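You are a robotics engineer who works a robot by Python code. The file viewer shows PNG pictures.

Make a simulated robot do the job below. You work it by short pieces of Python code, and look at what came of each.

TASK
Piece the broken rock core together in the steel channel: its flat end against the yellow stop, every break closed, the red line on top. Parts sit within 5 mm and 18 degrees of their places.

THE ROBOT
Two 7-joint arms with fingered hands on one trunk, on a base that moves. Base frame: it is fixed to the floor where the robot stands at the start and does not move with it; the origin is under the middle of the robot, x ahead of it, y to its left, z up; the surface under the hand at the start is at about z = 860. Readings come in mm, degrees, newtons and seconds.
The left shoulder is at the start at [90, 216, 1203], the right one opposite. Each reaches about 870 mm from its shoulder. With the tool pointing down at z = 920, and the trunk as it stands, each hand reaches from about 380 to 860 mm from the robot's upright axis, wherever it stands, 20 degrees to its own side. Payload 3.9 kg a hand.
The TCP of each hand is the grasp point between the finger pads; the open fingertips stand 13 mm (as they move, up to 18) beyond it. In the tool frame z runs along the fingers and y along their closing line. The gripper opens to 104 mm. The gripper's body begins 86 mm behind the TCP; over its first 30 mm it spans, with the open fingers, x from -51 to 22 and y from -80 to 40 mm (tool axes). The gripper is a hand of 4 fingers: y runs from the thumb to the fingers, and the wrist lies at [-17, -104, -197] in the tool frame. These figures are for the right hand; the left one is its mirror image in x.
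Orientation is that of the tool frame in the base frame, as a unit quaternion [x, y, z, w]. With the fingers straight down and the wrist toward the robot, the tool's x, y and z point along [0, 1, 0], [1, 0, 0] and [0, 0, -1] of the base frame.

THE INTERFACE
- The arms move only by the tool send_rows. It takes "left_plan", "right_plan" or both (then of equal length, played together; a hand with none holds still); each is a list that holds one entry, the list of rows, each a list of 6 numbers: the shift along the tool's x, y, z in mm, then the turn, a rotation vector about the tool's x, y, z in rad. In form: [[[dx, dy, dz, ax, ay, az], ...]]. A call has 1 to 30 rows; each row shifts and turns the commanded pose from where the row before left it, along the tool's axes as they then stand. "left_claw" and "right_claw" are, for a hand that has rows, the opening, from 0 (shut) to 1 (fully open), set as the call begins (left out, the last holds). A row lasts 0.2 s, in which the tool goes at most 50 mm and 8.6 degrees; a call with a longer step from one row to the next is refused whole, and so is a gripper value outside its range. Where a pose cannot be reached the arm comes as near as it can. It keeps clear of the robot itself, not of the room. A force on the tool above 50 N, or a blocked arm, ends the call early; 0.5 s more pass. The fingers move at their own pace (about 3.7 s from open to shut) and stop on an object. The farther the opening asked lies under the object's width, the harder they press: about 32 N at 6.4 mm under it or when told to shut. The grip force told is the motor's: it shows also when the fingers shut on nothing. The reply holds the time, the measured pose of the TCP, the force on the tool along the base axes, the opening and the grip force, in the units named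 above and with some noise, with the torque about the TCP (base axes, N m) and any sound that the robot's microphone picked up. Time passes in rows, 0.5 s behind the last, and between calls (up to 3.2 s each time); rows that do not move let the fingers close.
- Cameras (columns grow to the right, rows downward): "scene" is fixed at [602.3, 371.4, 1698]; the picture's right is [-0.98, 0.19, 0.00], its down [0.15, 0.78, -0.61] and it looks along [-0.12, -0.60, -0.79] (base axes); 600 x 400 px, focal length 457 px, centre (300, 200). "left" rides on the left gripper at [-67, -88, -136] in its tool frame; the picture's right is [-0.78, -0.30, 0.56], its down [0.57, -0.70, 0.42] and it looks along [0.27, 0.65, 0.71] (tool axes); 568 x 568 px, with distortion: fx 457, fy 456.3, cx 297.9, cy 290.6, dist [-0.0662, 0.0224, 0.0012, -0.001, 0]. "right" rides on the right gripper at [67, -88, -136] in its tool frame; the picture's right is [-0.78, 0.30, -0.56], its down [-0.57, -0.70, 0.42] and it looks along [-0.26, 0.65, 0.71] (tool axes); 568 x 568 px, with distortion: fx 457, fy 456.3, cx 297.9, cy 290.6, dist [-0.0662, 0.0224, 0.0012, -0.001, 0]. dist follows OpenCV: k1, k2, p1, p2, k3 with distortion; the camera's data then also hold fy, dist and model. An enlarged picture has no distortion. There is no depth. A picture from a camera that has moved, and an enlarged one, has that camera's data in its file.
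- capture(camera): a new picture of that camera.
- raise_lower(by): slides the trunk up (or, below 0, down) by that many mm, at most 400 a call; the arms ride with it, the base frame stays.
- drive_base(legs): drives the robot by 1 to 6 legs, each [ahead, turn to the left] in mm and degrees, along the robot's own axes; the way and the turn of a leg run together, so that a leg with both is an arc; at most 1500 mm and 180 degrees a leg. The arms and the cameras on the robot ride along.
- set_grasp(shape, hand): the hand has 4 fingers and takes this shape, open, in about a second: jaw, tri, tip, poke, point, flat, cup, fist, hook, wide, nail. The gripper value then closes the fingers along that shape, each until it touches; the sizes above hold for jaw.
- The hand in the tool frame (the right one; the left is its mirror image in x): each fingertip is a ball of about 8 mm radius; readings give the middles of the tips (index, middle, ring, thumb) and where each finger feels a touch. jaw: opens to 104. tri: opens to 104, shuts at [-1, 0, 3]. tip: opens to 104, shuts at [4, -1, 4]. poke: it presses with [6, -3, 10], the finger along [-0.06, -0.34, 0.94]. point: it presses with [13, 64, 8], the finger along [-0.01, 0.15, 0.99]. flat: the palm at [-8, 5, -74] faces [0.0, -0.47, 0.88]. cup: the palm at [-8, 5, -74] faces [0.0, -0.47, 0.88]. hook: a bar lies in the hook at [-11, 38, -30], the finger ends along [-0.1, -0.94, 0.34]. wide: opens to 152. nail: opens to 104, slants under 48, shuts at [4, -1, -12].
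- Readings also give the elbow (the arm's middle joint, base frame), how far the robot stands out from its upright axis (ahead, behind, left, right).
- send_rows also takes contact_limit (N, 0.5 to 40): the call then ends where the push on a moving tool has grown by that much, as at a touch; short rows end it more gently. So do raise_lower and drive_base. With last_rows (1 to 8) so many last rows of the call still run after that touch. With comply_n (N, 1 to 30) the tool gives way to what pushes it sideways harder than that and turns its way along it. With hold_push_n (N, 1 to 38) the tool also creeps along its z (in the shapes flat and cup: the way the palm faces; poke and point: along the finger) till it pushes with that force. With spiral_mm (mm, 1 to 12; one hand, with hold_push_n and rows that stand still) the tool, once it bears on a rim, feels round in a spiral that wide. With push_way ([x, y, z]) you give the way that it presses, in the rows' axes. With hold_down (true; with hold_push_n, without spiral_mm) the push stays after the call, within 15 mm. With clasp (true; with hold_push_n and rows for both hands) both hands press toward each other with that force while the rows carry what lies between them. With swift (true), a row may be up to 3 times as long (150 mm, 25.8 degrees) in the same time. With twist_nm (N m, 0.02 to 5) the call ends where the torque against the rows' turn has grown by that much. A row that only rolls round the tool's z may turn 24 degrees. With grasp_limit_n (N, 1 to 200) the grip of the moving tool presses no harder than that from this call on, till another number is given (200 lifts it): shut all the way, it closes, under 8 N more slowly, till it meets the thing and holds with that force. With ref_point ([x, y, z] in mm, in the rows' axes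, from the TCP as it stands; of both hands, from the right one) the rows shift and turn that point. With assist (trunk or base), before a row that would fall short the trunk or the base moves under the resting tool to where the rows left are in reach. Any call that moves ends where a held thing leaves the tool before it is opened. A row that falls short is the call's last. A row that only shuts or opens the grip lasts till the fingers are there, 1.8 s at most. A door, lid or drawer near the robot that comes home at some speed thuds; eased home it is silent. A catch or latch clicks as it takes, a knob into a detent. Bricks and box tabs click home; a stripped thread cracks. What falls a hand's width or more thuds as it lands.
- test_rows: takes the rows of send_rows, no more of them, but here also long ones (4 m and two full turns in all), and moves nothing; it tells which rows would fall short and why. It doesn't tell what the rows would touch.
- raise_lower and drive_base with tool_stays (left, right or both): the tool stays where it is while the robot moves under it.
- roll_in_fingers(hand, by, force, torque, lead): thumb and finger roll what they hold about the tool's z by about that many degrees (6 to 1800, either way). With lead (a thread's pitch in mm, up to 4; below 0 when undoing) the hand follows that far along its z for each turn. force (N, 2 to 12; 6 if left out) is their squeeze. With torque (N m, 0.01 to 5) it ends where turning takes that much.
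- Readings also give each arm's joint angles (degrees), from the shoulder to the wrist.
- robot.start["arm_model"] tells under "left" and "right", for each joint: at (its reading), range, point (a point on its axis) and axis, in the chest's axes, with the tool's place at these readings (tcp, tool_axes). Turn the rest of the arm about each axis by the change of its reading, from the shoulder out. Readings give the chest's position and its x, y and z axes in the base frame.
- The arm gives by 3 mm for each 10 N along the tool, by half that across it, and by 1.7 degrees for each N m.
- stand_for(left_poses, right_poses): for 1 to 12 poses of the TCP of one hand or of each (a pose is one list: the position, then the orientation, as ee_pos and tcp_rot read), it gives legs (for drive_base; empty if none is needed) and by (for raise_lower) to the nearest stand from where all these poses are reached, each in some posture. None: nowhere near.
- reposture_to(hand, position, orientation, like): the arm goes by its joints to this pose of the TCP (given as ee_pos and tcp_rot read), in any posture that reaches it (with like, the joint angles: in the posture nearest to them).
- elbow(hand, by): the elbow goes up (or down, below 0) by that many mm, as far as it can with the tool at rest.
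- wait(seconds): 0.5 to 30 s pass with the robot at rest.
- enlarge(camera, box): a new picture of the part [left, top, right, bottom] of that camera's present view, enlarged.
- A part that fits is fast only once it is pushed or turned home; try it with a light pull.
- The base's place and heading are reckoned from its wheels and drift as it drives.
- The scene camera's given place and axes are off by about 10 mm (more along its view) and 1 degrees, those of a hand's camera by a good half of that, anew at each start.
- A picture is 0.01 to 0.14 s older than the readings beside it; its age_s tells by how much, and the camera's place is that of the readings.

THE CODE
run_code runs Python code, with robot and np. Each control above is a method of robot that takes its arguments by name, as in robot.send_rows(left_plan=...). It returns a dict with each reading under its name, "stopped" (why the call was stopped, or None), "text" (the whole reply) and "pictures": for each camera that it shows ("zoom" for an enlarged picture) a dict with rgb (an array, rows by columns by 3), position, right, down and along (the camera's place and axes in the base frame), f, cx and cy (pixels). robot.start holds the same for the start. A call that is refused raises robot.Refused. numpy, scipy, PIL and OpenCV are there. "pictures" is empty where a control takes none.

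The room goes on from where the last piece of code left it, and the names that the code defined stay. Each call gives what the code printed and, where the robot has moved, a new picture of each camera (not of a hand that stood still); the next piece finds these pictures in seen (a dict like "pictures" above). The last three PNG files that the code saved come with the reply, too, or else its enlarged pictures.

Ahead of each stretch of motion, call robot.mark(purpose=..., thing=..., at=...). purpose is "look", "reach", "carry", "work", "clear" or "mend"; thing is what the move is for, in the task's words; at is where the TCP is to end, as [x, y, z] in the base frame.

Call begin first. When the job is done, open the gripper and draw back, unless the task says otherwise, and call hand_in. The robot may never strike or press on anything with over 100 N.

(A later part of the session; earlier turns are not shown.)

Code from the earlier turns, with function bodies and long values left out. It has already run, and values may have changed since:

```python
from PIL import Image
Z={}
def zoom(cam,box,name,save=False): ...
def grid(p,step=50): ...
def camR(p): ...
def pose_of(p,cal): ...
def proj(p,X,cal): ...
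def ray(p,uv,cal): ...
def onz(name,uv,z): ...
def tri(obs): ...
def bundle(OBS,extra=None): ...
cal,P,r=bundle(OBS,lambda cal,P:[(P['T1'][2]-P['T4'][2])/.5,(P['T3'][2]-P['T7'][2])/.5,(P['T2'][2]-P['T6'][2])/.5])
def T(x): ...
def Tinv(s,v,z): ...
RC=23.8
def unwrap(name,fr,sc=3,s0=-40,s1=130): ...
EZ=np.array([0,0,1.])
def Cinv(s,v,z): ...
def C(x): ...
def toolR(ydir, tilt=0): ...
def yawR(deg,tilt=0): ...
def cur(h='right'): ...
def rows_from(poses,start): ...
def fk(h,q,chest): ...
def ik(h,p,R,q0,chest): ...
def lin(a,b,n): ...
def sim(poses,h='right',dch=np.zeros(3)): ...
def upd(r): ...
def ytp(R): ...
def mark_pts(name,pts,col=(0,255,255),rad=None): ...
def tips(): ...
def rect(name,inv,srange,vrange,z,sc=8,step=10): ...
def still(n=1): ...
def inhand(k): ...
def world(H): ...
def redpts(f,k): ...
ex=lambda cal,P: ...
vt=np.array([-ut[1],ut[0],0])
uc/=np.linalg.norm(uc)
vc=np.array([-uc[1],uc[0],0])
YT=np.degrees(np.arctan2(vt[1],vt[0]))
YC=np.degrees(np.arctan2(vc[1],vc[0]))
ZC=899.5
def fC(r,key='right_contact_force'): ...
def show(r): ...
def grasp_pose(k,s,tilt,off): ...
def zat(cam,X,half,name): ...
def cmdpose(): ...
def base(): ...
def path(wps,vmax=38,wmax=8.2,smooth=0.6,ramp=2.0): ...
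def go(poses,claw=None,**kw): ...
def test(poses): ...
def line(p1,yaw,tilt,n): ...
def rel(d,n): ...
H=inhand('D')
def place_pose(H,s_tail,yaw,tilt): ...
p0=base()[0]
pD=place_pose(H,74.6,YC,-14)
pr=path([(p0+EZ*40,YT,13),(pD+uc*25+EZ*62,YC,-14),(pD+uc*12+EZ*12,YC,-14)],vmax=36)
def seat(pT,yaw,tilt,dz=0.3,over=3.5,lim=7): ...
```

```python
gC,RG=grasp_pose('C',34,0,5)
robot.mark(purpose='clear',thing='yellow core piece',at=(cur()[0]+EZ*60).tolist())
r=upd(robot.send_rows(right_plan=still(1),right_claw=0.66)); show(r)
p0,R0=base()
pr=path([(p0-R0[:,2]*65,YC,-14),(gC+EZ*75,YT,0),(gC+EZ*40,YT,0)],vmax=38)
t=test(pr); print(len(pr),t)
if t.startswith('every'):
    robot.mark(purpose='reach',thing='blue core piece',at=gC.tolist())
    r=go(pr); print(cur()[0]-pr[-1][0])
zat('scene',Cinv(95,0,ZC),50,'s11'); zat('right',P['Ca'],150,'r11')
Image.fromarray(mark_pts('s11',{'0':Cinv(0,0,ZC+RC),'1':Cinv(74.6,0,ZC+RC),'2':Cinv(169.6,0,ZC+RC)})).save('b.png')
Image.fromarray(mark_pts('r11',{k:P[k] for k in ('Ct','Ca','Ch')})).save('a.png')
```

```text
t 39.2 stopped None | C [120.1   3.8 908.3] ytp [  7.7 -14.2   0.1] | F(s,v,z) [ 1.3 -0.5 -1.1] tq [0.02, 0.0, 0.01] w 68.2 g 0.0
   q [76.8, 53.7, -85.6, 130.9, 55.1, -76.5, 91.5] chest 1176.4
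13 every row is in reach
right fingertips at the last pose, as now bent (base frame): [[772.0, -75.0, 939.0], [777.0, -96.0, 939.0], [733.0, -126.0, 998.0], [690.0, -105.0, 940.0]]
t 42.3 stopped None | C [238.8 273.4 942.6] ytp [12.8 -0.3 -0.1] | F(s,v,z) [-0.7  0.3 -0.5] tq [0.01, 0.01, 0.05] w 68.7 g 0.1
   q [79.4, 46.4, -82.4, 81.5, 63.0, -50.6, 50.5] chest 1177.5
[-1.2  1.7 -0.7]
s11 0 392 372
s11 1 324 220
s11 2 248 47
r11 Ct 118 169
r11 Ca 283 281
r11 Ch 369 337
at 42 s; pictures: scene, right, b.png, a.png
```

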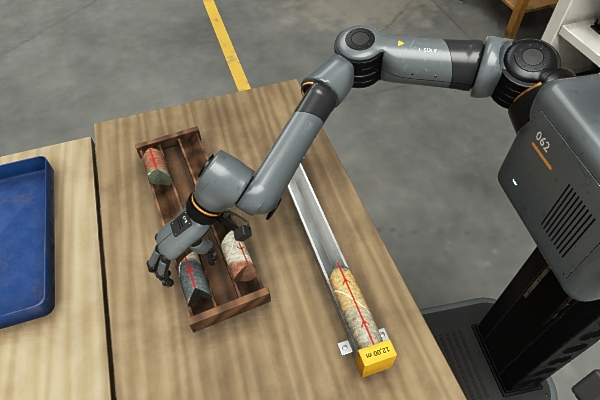

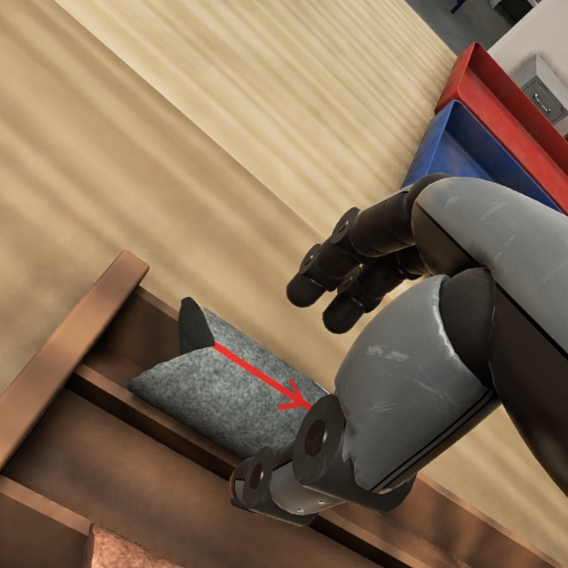

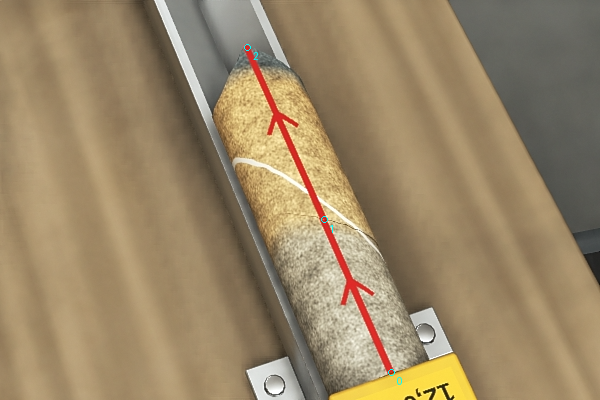

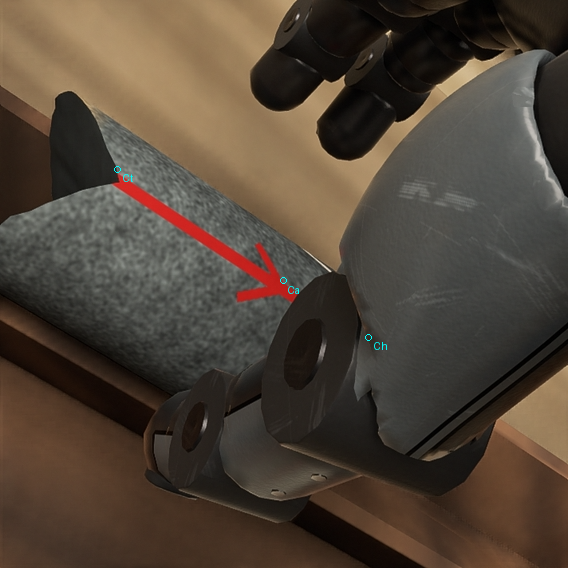

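```python
def grab(k,g,tilt):
    global H
    r=go(path([(g+EZ*0.5,YT,tilt)],vmax=22)); print(cur()[0]-g)
    if r['stopped'] is None and np.linalg.norm(r['right_contact_force'])<3:
        r=upd(robot.send_rows(right_plan=still(1),right_claw=0.0,grasp_limit_n=26)); show(r)
    H=inhand(k); print(H)
    zoom('right',[110,220,370,480],'rg'+k); zat('scene',P[k+'a'],36,'sg'+k)
    Image.fromarray(mark_pts('rg'+k,redpts(world(H),k))).save('a.png')
    Image.fromarray(mark_pts('sg'+k,redpts(world(H),k))).save('b.png')
    return r
r=grab('C',gC,0)
```

```text
t 43.3 stopped None | C [240.3 273.6 904.1] ytp [12.9 -0.3 -0.1] | F(s,v,z) [-0.8  0.1  0. ] tq [0.02, 0.05, -0.01] w 68.7 g 0.0
   q [76.1, 44.0, -83.3, 78.7, 59.7, -47.6, 51.5] chest 1177.1
[-0.8  0.2  0.8]
t 45.2 stopped None | C [240.1 273.8 904. ] ytp [12.8 -0.3 -0.1] | F(s,v,z) [0.1 0.9 0.1] tq [-0.02, -0.04, -0.03] w 39.0 g 26.3
   q [76.1, 44.0, -83.3, 78.8, 59.6, -47.6, 51.6] chest 1177.2
   + right_touch [[8.5, 24.1, 4.3], [-11.3, 24.1, 3.8], None, [0.0, -23.1, 3.1]]
{'o': array([33.5,  2.1,  5.7]), 'a': array([-1., -0.,  0.]), 'up': array([-0., -0., -1.]), 'side': array([-0.,  1., -0.]), 'L': np.float64(73.37489957893986)}
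rgC t 334 184
rgC a 551 339
rgC h 659 416
sgC t 341 317
sgC a 305 205
sgC h 285 145
at 45 s; pictures: scene, right, a.png, b.png
```

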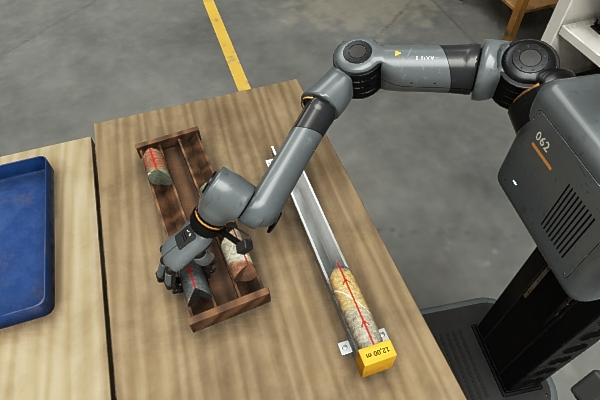

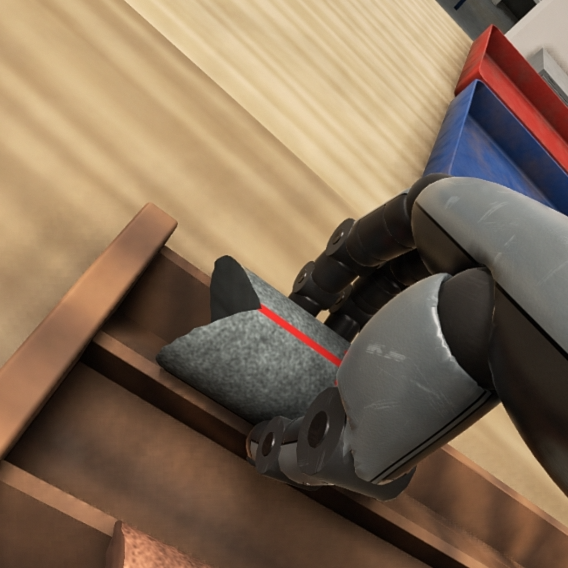

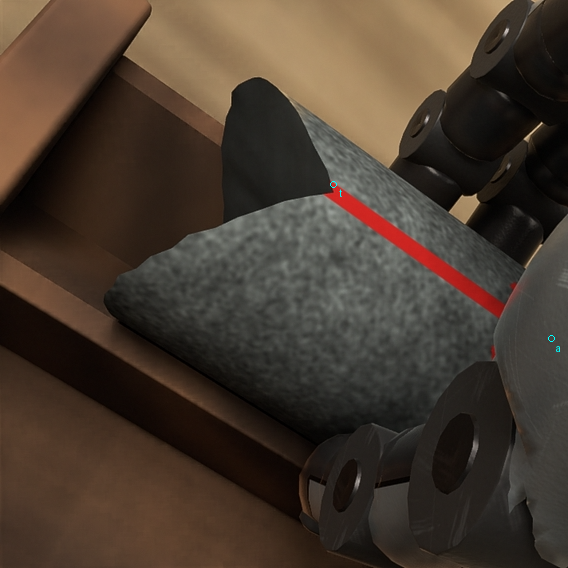

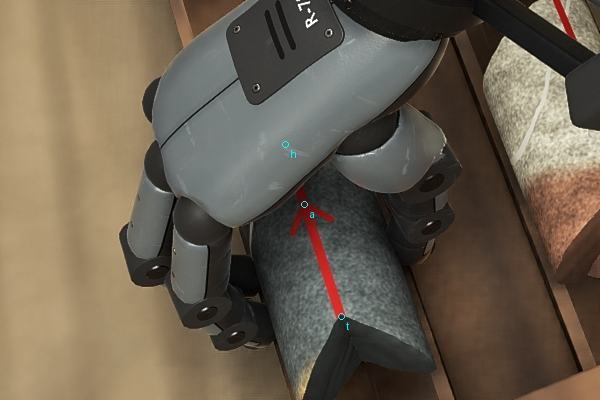

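```python
H['o'][1]=1.0; H['o'][2]+=0.3
pC=place_pose(H,169.8,YC,0)
p0=base()[0]
pr=path([(p0+EZ*72,YT,0),(pC+uc*28+EZ*65,YC,0),(pC+uc*13+EZ*12,YC,0)],vmax=36)
t=test(pr); print(len(pr),t)
if t.startswith('every'):
    robot.mark(purpose='carry',thing='blue core piece',at=pC.tolist())
    r=go(pr); print(C(world(H)['o']))
def look(k,s,tag):
    zoom('right',[110,220,370,480],'r'+tag+k); zat('scene',Cinv(s+20,0,ZC),40,'s'+tag+k)
    Image.fromarray(np.hstack([Z['rg'+k]['rgb'],mark_pts('r'+tag+k,{**redpts(world(H),k),'J':Cinv(s,0,ZC+RC)})])).save('a.png')
    Image.fromarray(mark_pts('s'+tag+k,redpts(world(H),k))).save('b.png')
look('C',169.8,'h')
```

```text
14 every row is in reach
right fingertips at the last pose, as now bent (base frame): [[485.0, -95.0, 914.0], [487.0, -114.0, 914.0], [454.0, -138.0, 977.0], [428.0, -111.0, 914.0]]
t 49.0 stopped None | C [216.8  -0.9 920.3] ytp [ 7.5 -0.3 -0.2] | F(s,v,z) [-0.2  0.4 -3.4] tq [-0.01, 0.01, -0.01] w 36.1 g 26.4
   q [28.2, 58.6, -49.9, 141.6, 24.7, -85.3, 68.1] chest 1177.7
   + right_touch [[8.6, 22.9, 3.6], [-11.3, 22.3, 3.6], None, [0.1, -23.8, 2.7]]
[183.4   0.1 914.2]
rhC t 327 180
rhC a 550 337
rhC h 660 415
rhC J 217 170
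shC t 313 166
shC a 271 69
shC h 248 18
at 49 s; pictures: scene, right, a.png, b.png
```

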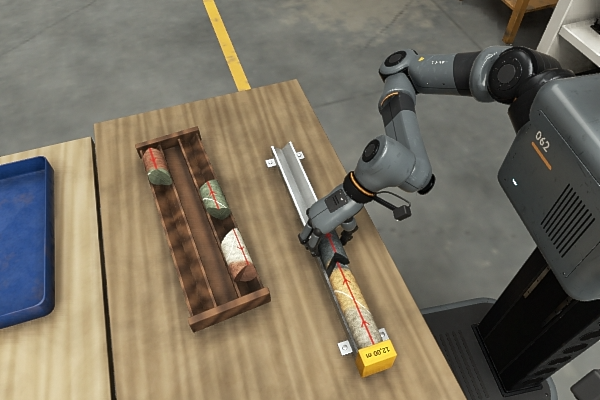

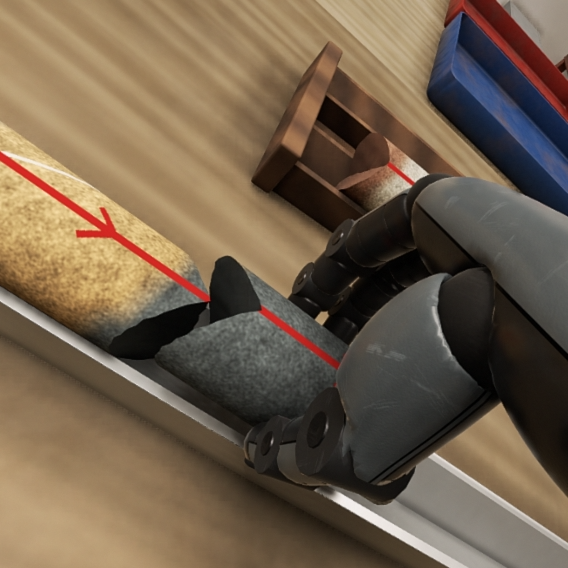

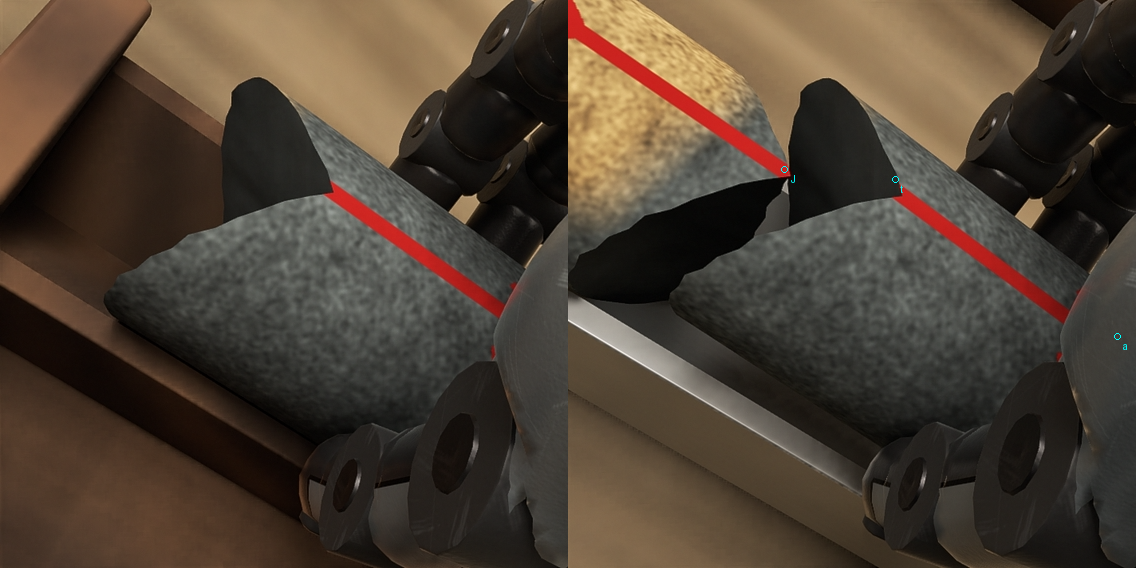

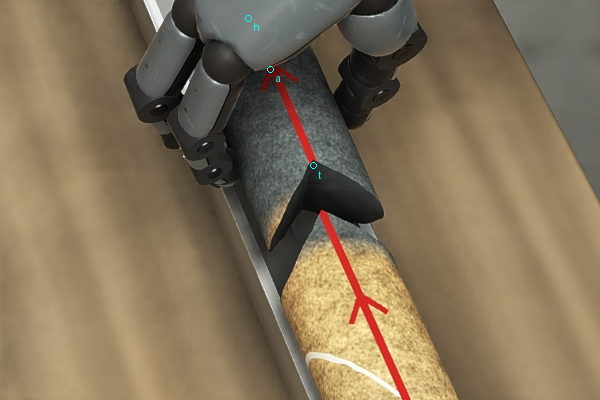

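```python
r=seat(pC,YC,0,dz=-0.4); print(C(world(H)['o']))
look('C',169.8,'e')
```

```text
t 51.5 stopped None | C [203.    0.3 907. ] ytp [ 7.4 -0.1  0.1] | F(s,v,z) [ 7.3  2.4 -3.3] tq [-0.07, -0.01, -0.11] w 36.3 g 26.2
   q [28.9, 55.3, -53.4, 139.8, 21.0, -86.0, 69.5] chest 1176.6
   + right_touch [[8.6, 22.9, 4.0], [-11.4, 23.3, 4.4], None, [-1.4, -23.6, 2.6]]
[169.5   1.4 901.1]
reC t 316 185
reC a 537 341
reC h 647 418
reC J 310 196
seC t 322 213
seC a 279 116
seC h 257 64
at 52 s; pictures: scene, right, a.png, b.png
```

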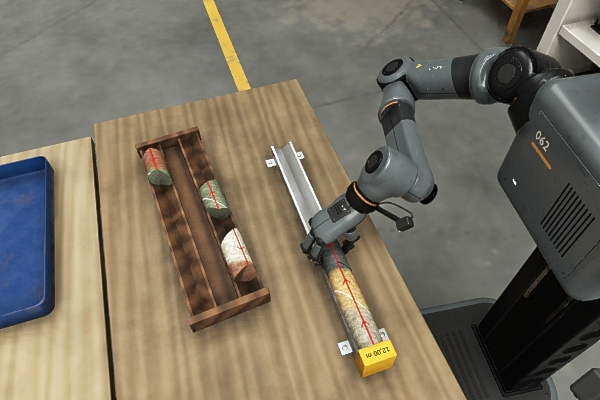

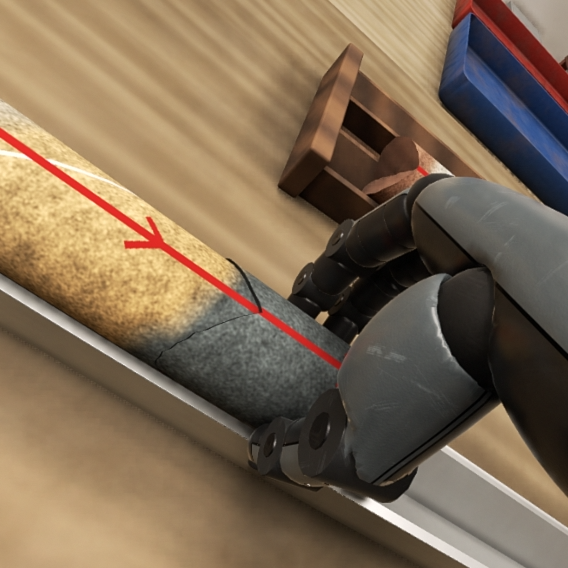

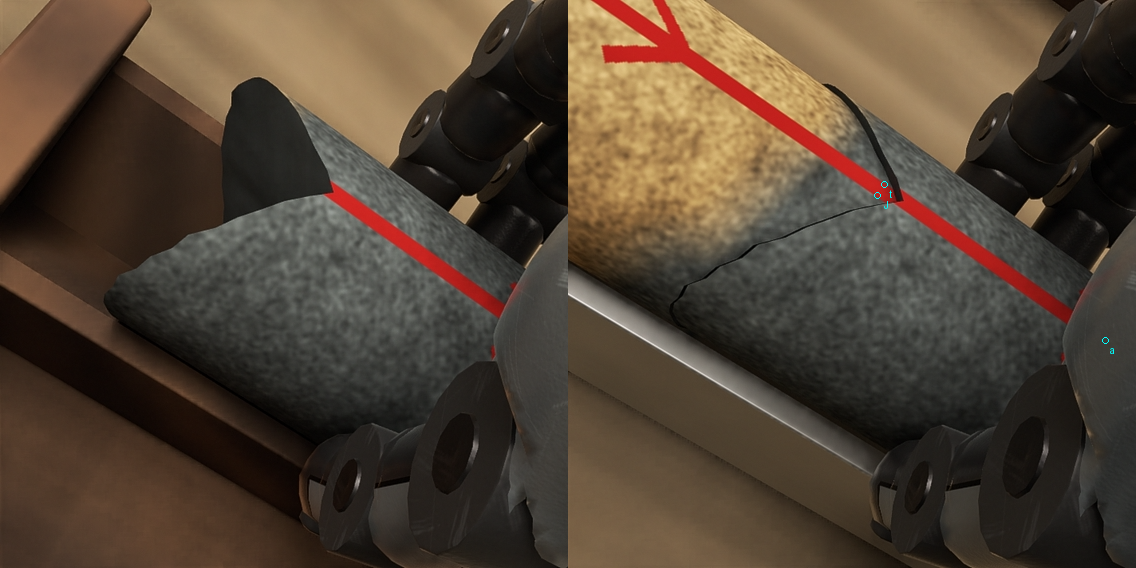

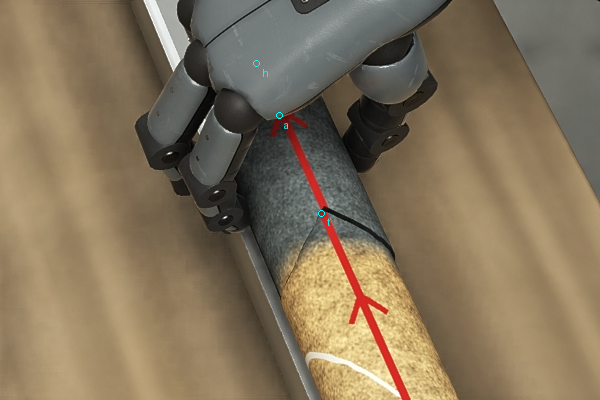

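```python
r=go(rel(-EZ*1.7+uc*0.5,1))
gF,RG=grasp_pose('F',50,15.5,7.5)
robot.mark(purpose='clear',thing='blue core piece',at=(cur()[0]+EZ*60).tolist())
r=upd(robot.send_rows(right_plan=still(1),right_claw=0.66)); show(r)
p0,R0=base()
pr=path([(p0+EZ*62,YC,0),(gF-RG[:,2]*72,YT,15.5),(gF-RG[:,2]*42,YT,15.5)],vmax=36)
t=test(pr); print(len(pr),t)
if t.startswith('every'):
    robot.mark(purpose='reach',thing='white core piece',at=gF.tolist())
    r=go(pr); print(cur()[0]-pr[-1][0])
zat('scene',Cinv(150,0,ZC),50,'s12'); zat('right',P['Fa'],150,'r12')
Image.fromarray(mark_pts('s12',{'3':Cinv(243.2,0,ZC+RC),'1':Cinv(74.6,0,ZC+RC),'2':Cinv(169.8,0,ZC+RC)})).save('b.png')
Image.fromarray(mark_pts('r12',{k:P[k] for k in ('Ft','Fa','Fh')})).save('a.png')
```

```text
t 52.0 stopped None | C [203.1   0.1 906.7] ytp [7.4 0.  0.2] | F(s,v,z) [ 5.4  4.  -1. ] tq [-0.01, -0.03, 0.01] w 36.0 g 26.2
   q [28.7, 55.4, -53.4, 139.9, 20.7, -85.7, 69.5] chest 1176.6
   + right_touch [[8.1, 23.6, 3.3], [-11.2, 22.7, 4.0], None, [-0.2, -23.8, 4.2]]
t 54.5 stopped None | C [202.4   0.6 905.9] ytp [7.3 0.1 0.1] | F(s,v,z) [ 1.2  0.6 -0.8] tq [0.02, 0.03, -0.02] w 70.3 g 0.0
   q [28.6, 55.5, -53.3, 140.0, 20.9, -85.6, 69.4] chest 1177.0
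10 every row is in reach
right fingertips at the last pose, as now bent (base frame): [[668.0, -114.0, 954.0], [673.0, -136.0, 954.0], [616.0, -168.0, 997.0], [589.0, -143.0, 932.0]]
t 57.0 stopped None | C [265.8 166.6 946.6] ytp [12.9 15.4 -0.3] | F(s,v,z) [ 0.9 -0.6 -0.5] tq [-0.02, 0.02, 0.01] w 70.3 g 0.1
   q [35.2, 54.0, -44.5, 116.0, 23.4, -60.2, 53.1] chest 1175.9
[-0.4  0.1  0.6]
s12 3 239 24
s12 1 368 316
s12 2 292 143
r12 Ft 463 395
r12 Fa 287 279
r12 Fh 154 192
at 57 s; pictures: scene, right, b.png, a.png
```

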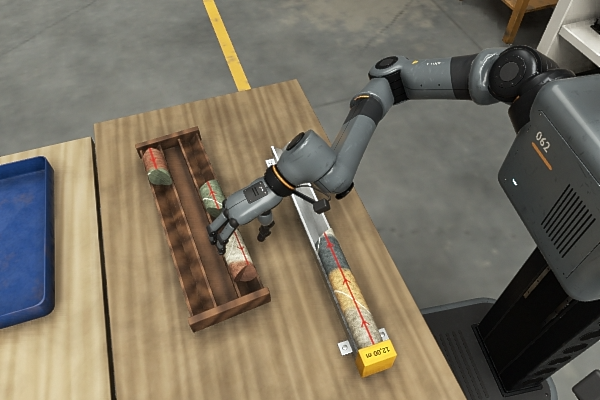

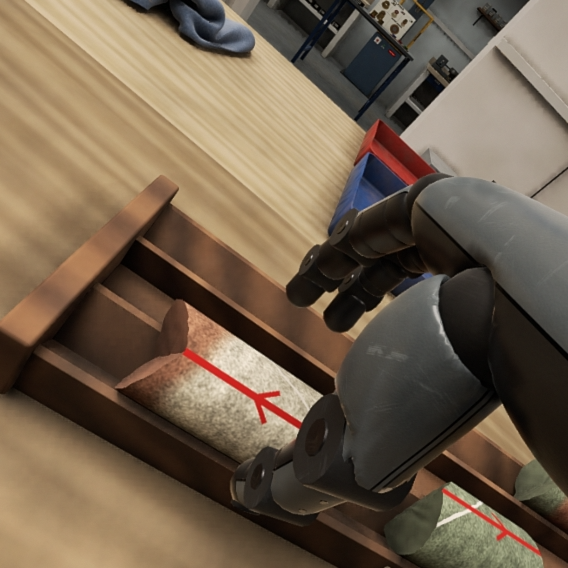

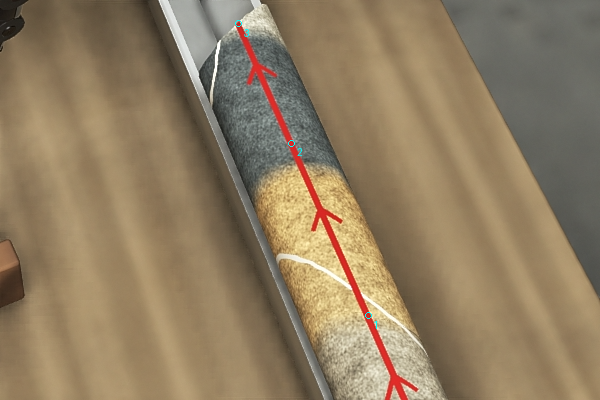

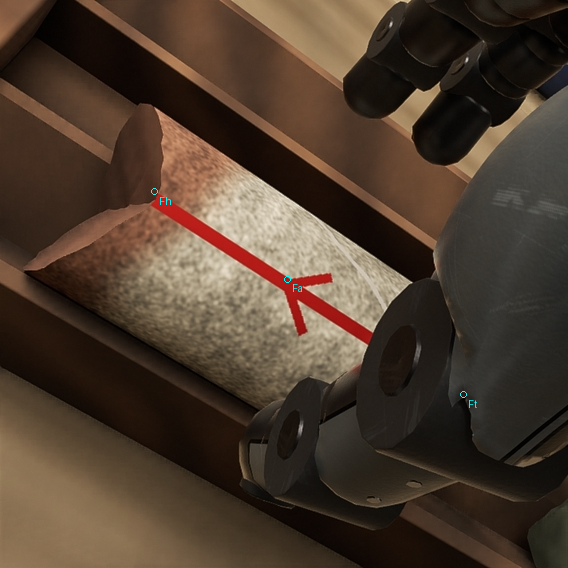

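```python
r=grab('F',gF,15.5)
tc=r['right_touch']; H['o'][1]=((tc[0][1]+tc[1][1])/2+tc[3][1])/2+0.3; H['o'][2]+=0.6
pF=place_pose(H,243.2,YC+180,-15)
p0=base()[0]
pr=path([(p0+EZ*68,YT,15.5),(pF+uc*28+EZ*65,YC+177,-15),(pF+uc*14+EZ*12,YC+180,-15)],vmax=36)
print(len(pr),test(pr))
```

```text
t 58.4 stopped None | C [265.5 177.3 907.3] ytp [12.8 15.6  0.1] | F(s,v,z) [-0.5 -0.7 -0.2] tq [0.02, -0.01, 0.0] w 70.3 g 0.1
   q [33.3, 50.5, -46.6, 110.3, 19.1, -55.3, 53.3] chest 1175.9
[-0.8 -0.7  1.8]
t 60.5 stopped None | C [265.4 177.6 907.4] ytp [12.8 15.6  0.2] | F(s,v,z) [-0.1  0.6  0.1] tq [-0.01, 0.02, 0.01] w 37.5 g 25.6
   q [33.3, 50.5, -46.6, 110.3, 19.0, -55.3, 53.3] chest 1175.9
   + right_touch [[9.3, 24.4, 3.7], [-11.0, 24.0, 3.8], None, [0.0, -23.3, 3.4]]
{'o': array([-49.7,   1.4,   9.7]), 'a': array([1., 0., 0.]), 'up': array([ 0. , -0.3, -1. ]), 'side': array([-0. , -1. ,  0.3]), 'L': np.float64(90.58156923789416)}
rgF t 673 487
rgF a 441 328
rgF h 261 204
sgF t 252 91
sgF a 300 205
sgF h 334 286
27 every row is in reach
right fingertips at the last pose, as now bent (base frame): [[443.0, -210.0, 910.0], [440.0, -190.0, 910.0], [455.0, -169.0, 981.0], [497.0, -194.0, 926.0]]
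at 61 s; pictures: scene, right, a.png, b.png
```

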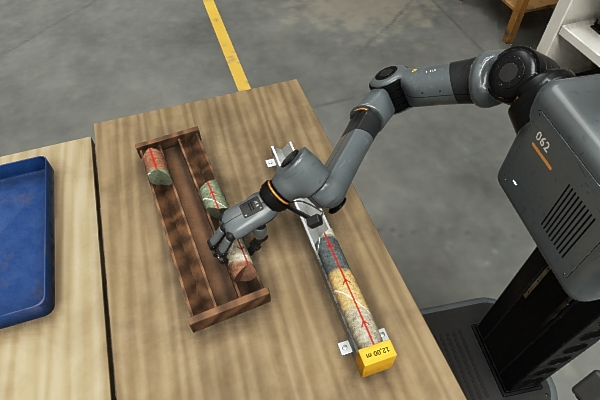

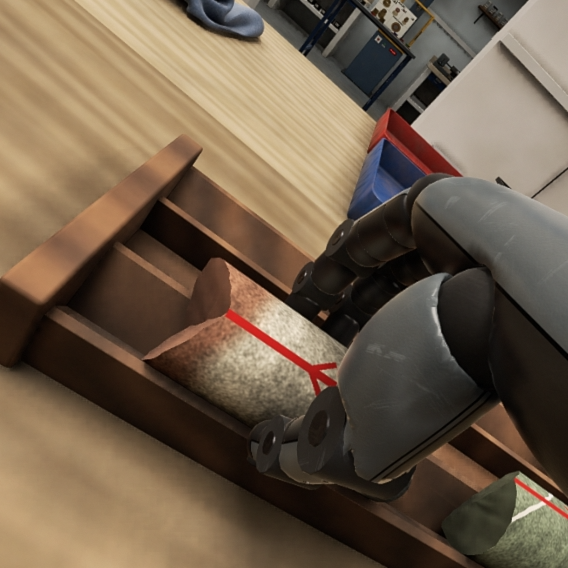

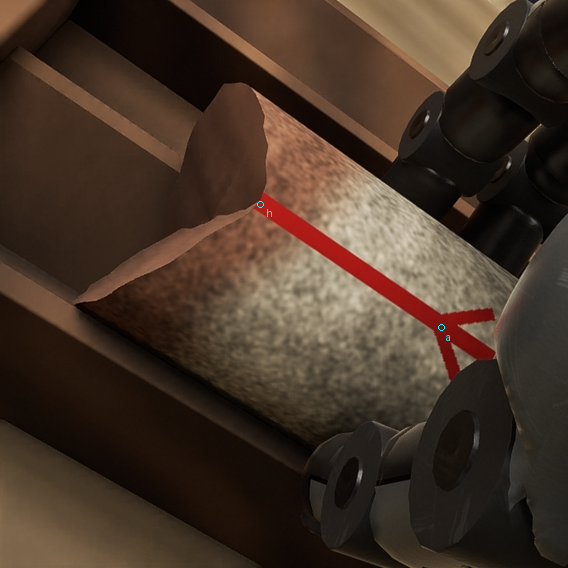

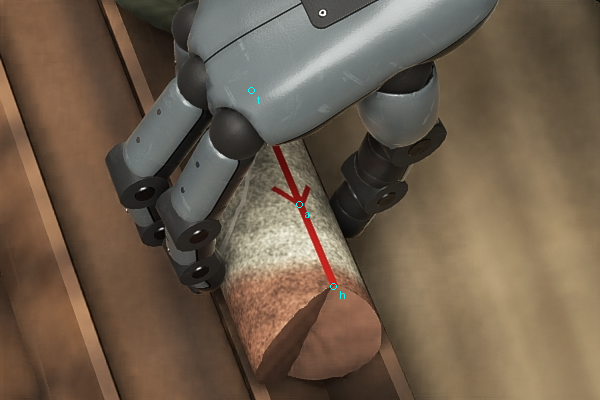

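```python
robot.mark(purpose='carry',thing='white core piece',at=pF.tolist())
r=go(pr); print(C(world(H)['o']))
look('F',243.2,'h')
```

```text
t 67.2 stopped None | C [308.2  -1.  922.8] ytp [187.4 -14.9   0.1] | F(s,v,z) [ 0.5  1.5 -4. ] tq [-0.01, 0.01, 0.0] w 35.8 g 26.6
   q [62.9, 66.3, -61.4, 116.7, 103.8, -101.4, -123.2] chest 1175.8
   + right_touch [[8.5, 23.1, 3.4], [-10.8, 22.9, 4.8], None, [-0.1, -24.3, 4.4]]
[258.5   1.  912.6]
rhF t 669 491
rhF a 437 334
rhF h 256 211
rhF J 681 520
shF t 304 163
shF a 260 63
shF h 232 -1
at 67 s; pictures: scene, right, a.png, b.png
```

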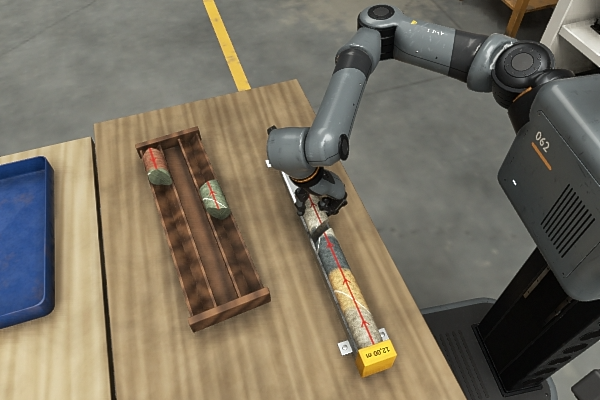

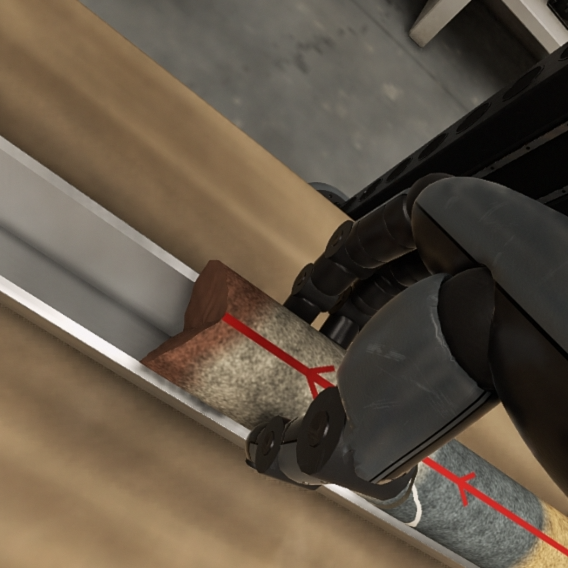

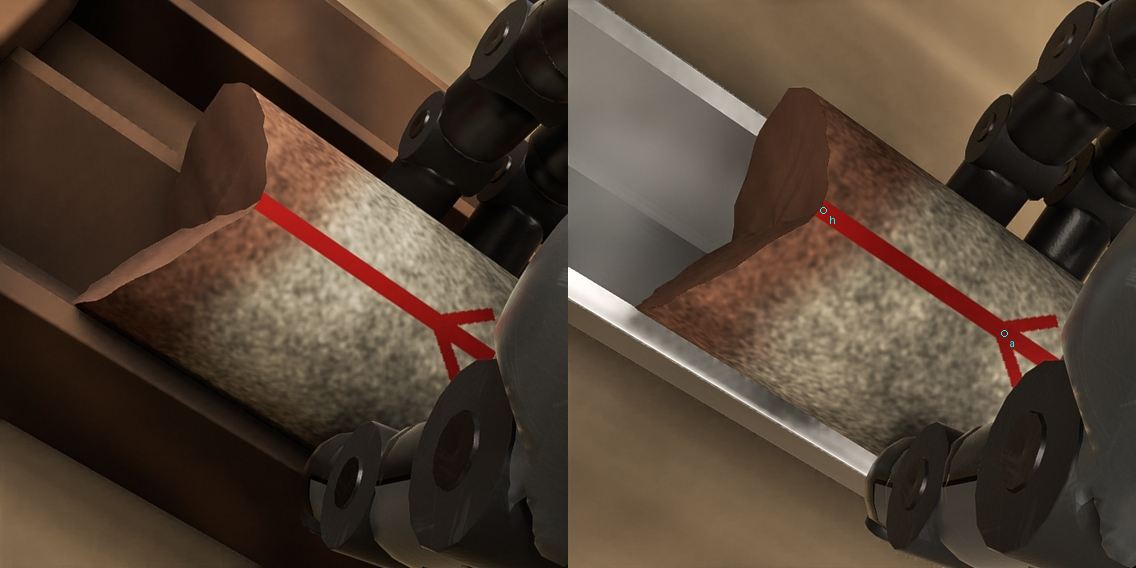

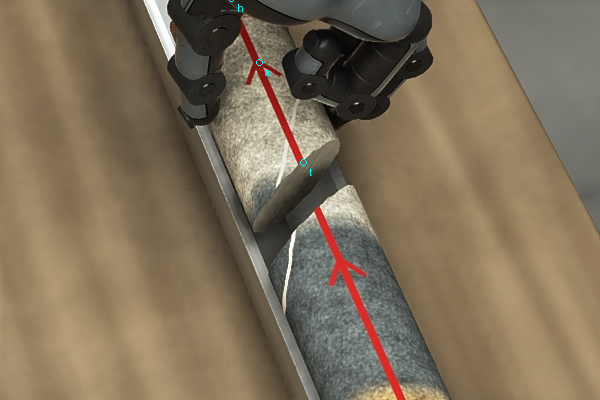

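```python
r=seat(pF-vc*0.5,YC+180,-15,dz=-0.3); print(C(world(H)['o']))
look('F',243.2,'e')
```

```text
t 69.6 stopped None | C [292.1  -2.9 910. ] ytp [187.8 -14.8   0. ] | F(s,v,z) [ 7.1  0.7 -4.4] tq [-0.05, 0.0, -0.02] w 35.9 g 26.4
   q [62.4, 63.7, -62.5, 116.7, 102.1, -100.6, -121.5] chest 1176.4
   + right_touch [[9.1, 23.4, 3.8], [-11.1, 22.7, 4.3], None, [0.7, -23.9, 3.9]]
[242.4  -1.1 899.9]
reF t 673 481
reF a 443 324
reF h 263 201
reF J 667 485
seF t 322 210
seF a 276 109
seF h 248 44
at 70 s; pictures: scene, right, a.png, b.png
```

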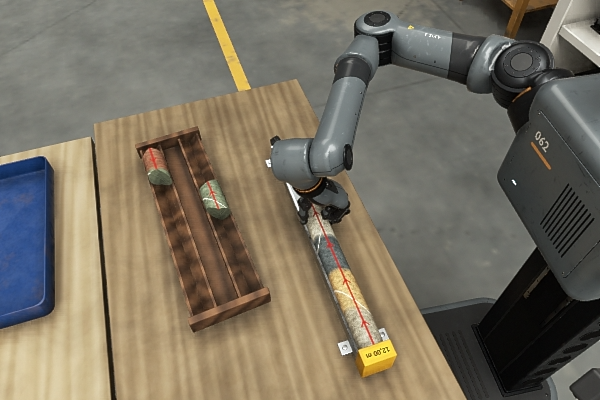

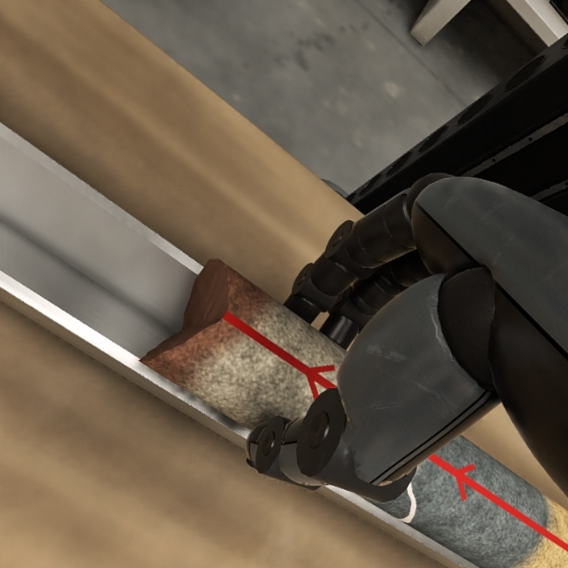

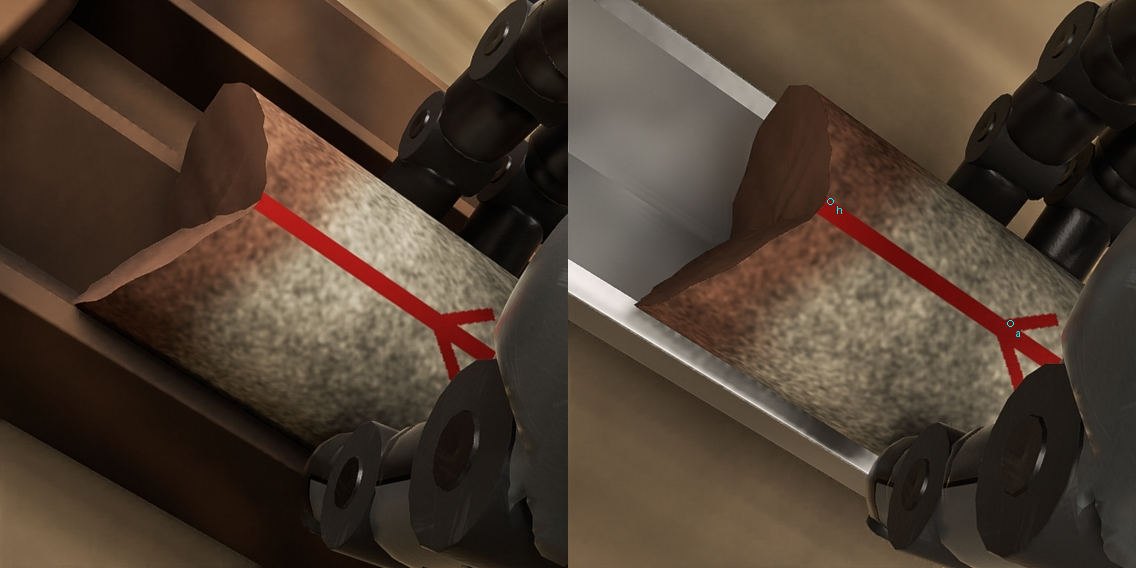

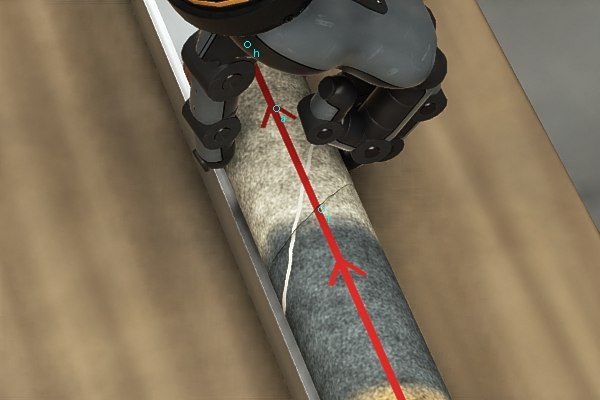

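```python
robot.mark(purpose='clear',thing='white core piece',at=(cur()[0]+EZ*60).tolist())
r=upd(robot.send_rows(right_plan=still(1),right_claw=0.66)); show(r)
p0,R0=base()
for tl in (8,10,12):
    gA,RG=grasp_pose('A',45,tl,5.5); pA=Cinv(333.7+45,0,ZC)-yawR(YC+180,tl)[:,2]*6
    a=p0-R0[:,2]*62; b=gA-RG[:,2]*70
    seq=[(a,R0),((a+b)/2,yawR(100,(tl-15)/2)),(b,RG),(gA,RG),(b,RG),((b*3+pA+EZ*70)/4,yawR(56,tl)),((b+pA+EZ*70)/2,yawR(100,tl)),((b+3*(pA+EZ*70))/4,yawR(144,tl)),(pA+EZ*65+uc*25,yawR(YC+180,tl)),(pA,yawR(YC+180,tl))]
    print(tl,test(seq))
zat('scene',Cinv(260,0,ZC),45,'s13'); Image.fromarray(mark_pts('s13',{'3':Cinv(243.2,0,ZC+RC),'4':Cinv(333.7,0,ZC+RC)})).save('b.png')
```

```text
t 72.2 stopped None | C [291.6  -2.9 910.4] ytp [187.8 -14.8   0. ] | F(s,v,z) [ 0.8  0.1 -0.9] tq [0.02, 0.0, -0.02] w 70.9 g 0.1
   q [62.4, 63.7, -62.5, 116.5, 102.1, -100.7, -121.7] chest 1176.5
8 every row is in reach
right fingertips at the last pose, as now bent (base frame): [[440.0, -284.0, 907.0], [437.0, -262.0, 907.0], [491.0, -236.0, 958.0], [523.0, -262.0, 896.0]]
10 every row is in reach
right fingertips at the last pose, as now bent (base frame): [[440.0, -284.0, 909.0], [437.0, -262.0, 909.0], [493.0, -236.0, 957.0], [523.0, -262.0, 895.0]]
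12 every row is in reach
right fingertips at the last pose, as now bent (base frame): [[441.0, -284.0, 910.0], [438.0, -262.0, 910.0], [495.0, -236.0, 957.0], [523.0, -262.0, 893.0]]
s13 3 316 204
s13 4 251 57
at 72 s; pictures: scene, right, b.png
```

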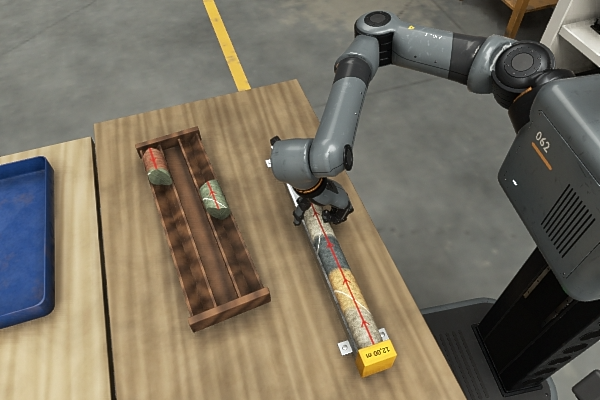

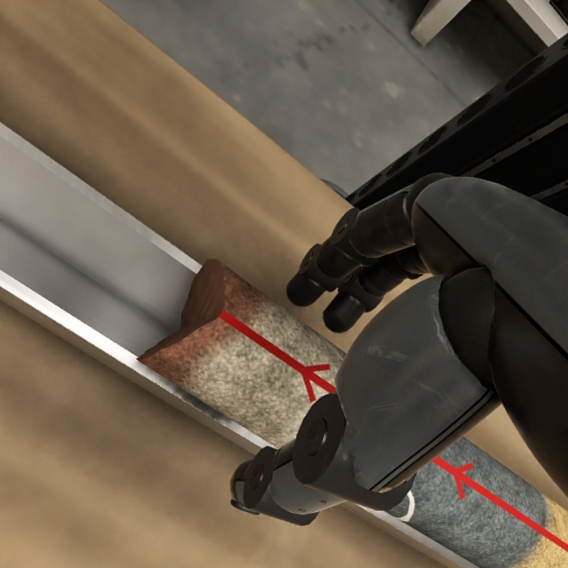

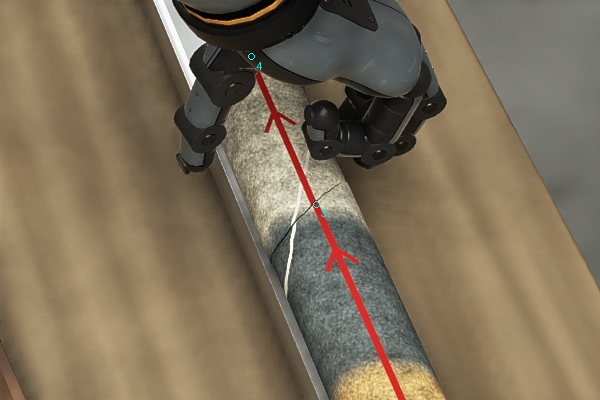

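```python
gA,RG=grasp_pose('A',45,10,5.5)
pr=path([(p0-R0[:,2]*68,YC+180,-15),(gA-RG[:,2]*75,YT+3,10),(gA-RG[:,2]*42,YT,10)],vmax=38)
t=test(pr); print(len(pr),t)
if t.startswith('every'):
    robot.mark(purpose='reach',thing='red core piece',at=gA.tolist())
    r=go(pr); print(cur()[0]-pr[-1][0])
zat('scene',Cinv(260,0,ZC),45,'s14'); zat('right',P['Aa'],150,'r14')
Image.fromarray(mark_pts('s14',{'3':Cinv(243.2,0,ZC+RC),'4':Cinv(333.7,0,ZC+RC)})).save('b.png')
Image.fromarray(mark_pts('r14',{k:P[k] for k in ('At','Aa','Ah')})).save('a.png')
```

```text
26 every row is in reach
right fingertips at the last pose, as now bent (base frame): [[834.0, -389.0, 948.0], [839.0, -411.0, 948.0], [786.0, -442.0, 997.0], [754.0, -419.0, 934.0]]
t 78.0 stopped None | C [560.1 294.2 944.6] ytp [13.  10.4  0. ] | F(s,v,z) [-0.6  0.5  0.5] tq [0.0, 0.01, -0.02] w 70.3 g 0.0
   q [69.3, 55.4, -66.5, 46.6, 98.7, -38.3, -13.9] chest 1175.1
[-0.4  0.8 -0.5]
s14 3 316 204
s14 4 251 57
r14 At 429 377
r14 Aa 285 281
r14 Ah 186 216
at 78 s; pictures: scene, right, b.png, a.png
```

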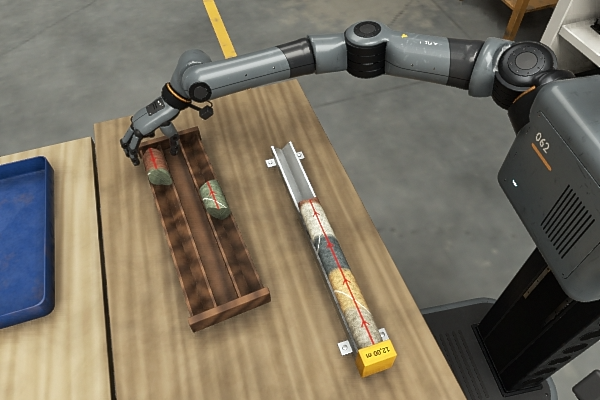

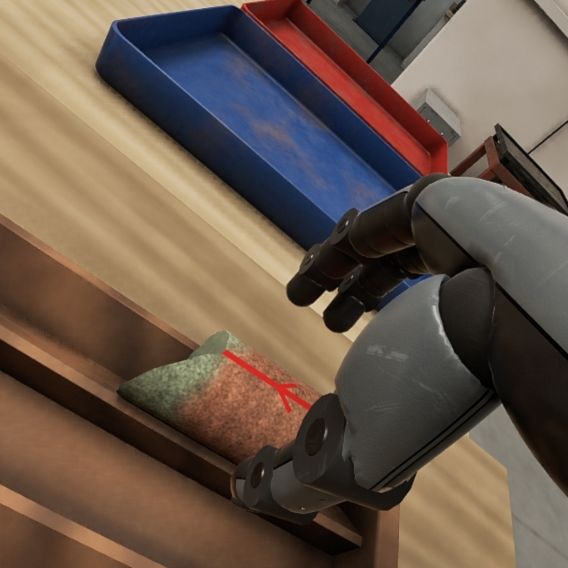

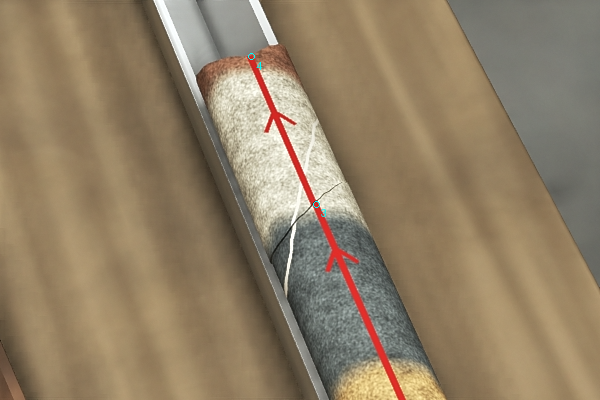

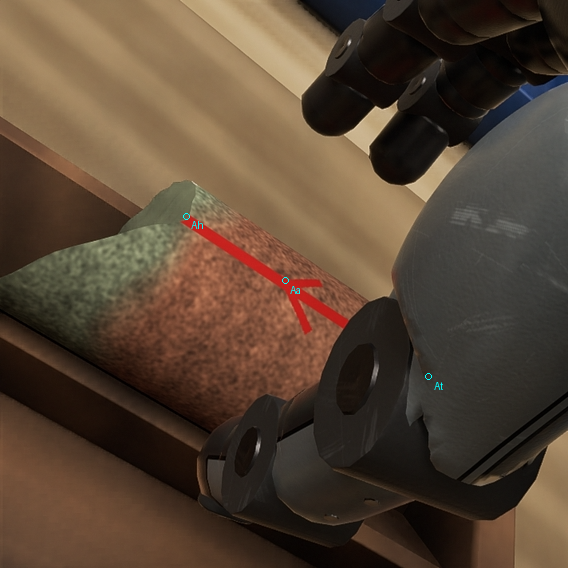

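```python
t=test(path([(gA,YT,10)],vmax=22)); print(t)
if t.startswith('every'):
    r=grab('A',gA,10)
    tc=r['right_touch']; H['o'][1]=((tc[0][1]+tc[1][1])/2+tc[3][1])/2+0.3; H['o'][2]+=0.4
    pA=place_pose(H,333.7,YC+180,10)
    p0=base()[0]
    pr=path([(p0+EZ*70-vt*5,YT,10),(pA+uc*30+EZ*62,YC+177,10),(pA+uc*15+EZ*12,YC+180,10)],vmax=36)
    print(len(pr),test(pr))
```

```text
every row is in reach
right fingertips at the last pose, as now bent (base frame): [[842.0, -388.0, 907.0], [846.0, -410.0, 907.0], [794.0, -441.0, 956.0], [762.0, -417.0, 894.0]]
t 79.1 stopped None | C [560.3 300.  904.7] ytp [13.  10.4  0. ] | F(s,v,z) [-0.1 -0.4  0.2] tq [-0.02, 0.02, 0.02] w 70.3 g 0.1
   q [67.7, 48.3, -63.3, 36.3, 100.3, -37.4, -21.5] chest 1175.1
[-1.7 -0.3  1. ]
t 81.2 stopped None | C [559.  302.3 904.9] ytp [13.  10.4  0. ] | F(s,v,z) [0.  1.  0.2] tq [0.0, -0.03, -0.04] w 38.5 g 26.0
   q [67.8, 48.3, -63.4, 36.4, 100.2, -37.4, -21.4] chest 1175.1
   + right_touch [[9.4, 23.0, 4.5], [-11.0, 23.0, 3.9], None, [-0.1, -24.4, 2.5]]
{'o': array([-46.1,   0.4,   6.7]), 'a': array([1., 0., 0.]), 'up': array([ 0. ,  0.2, -1. ]), 'side': array([ 0. , -1. , -0.2]), 'L': np.float64(72.52951177555144)}
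rgA t 677 421
rgA a 494 289
rgA h 364 195
sgA t 282 134
sgA a 305 204
sgA h 320 250
27 right hand would fall short: row 12, 13 (row 12: the arm is stretched; short by 14.0 mm and 8.0 degrees; another posture of the arm reaches the last pose; with assist the robot looks for a place from which the rows are in reach)
right fingertips at the last pose, as now bent (base frame): [[456.0, -297.0, 920.0], [453.0, -277.0, 920.0], [496.0, -252.0, 977.0], [512.0, -280.0, 911.0]]
at 81 s; pictures: scene, right, a.png, b.png
```

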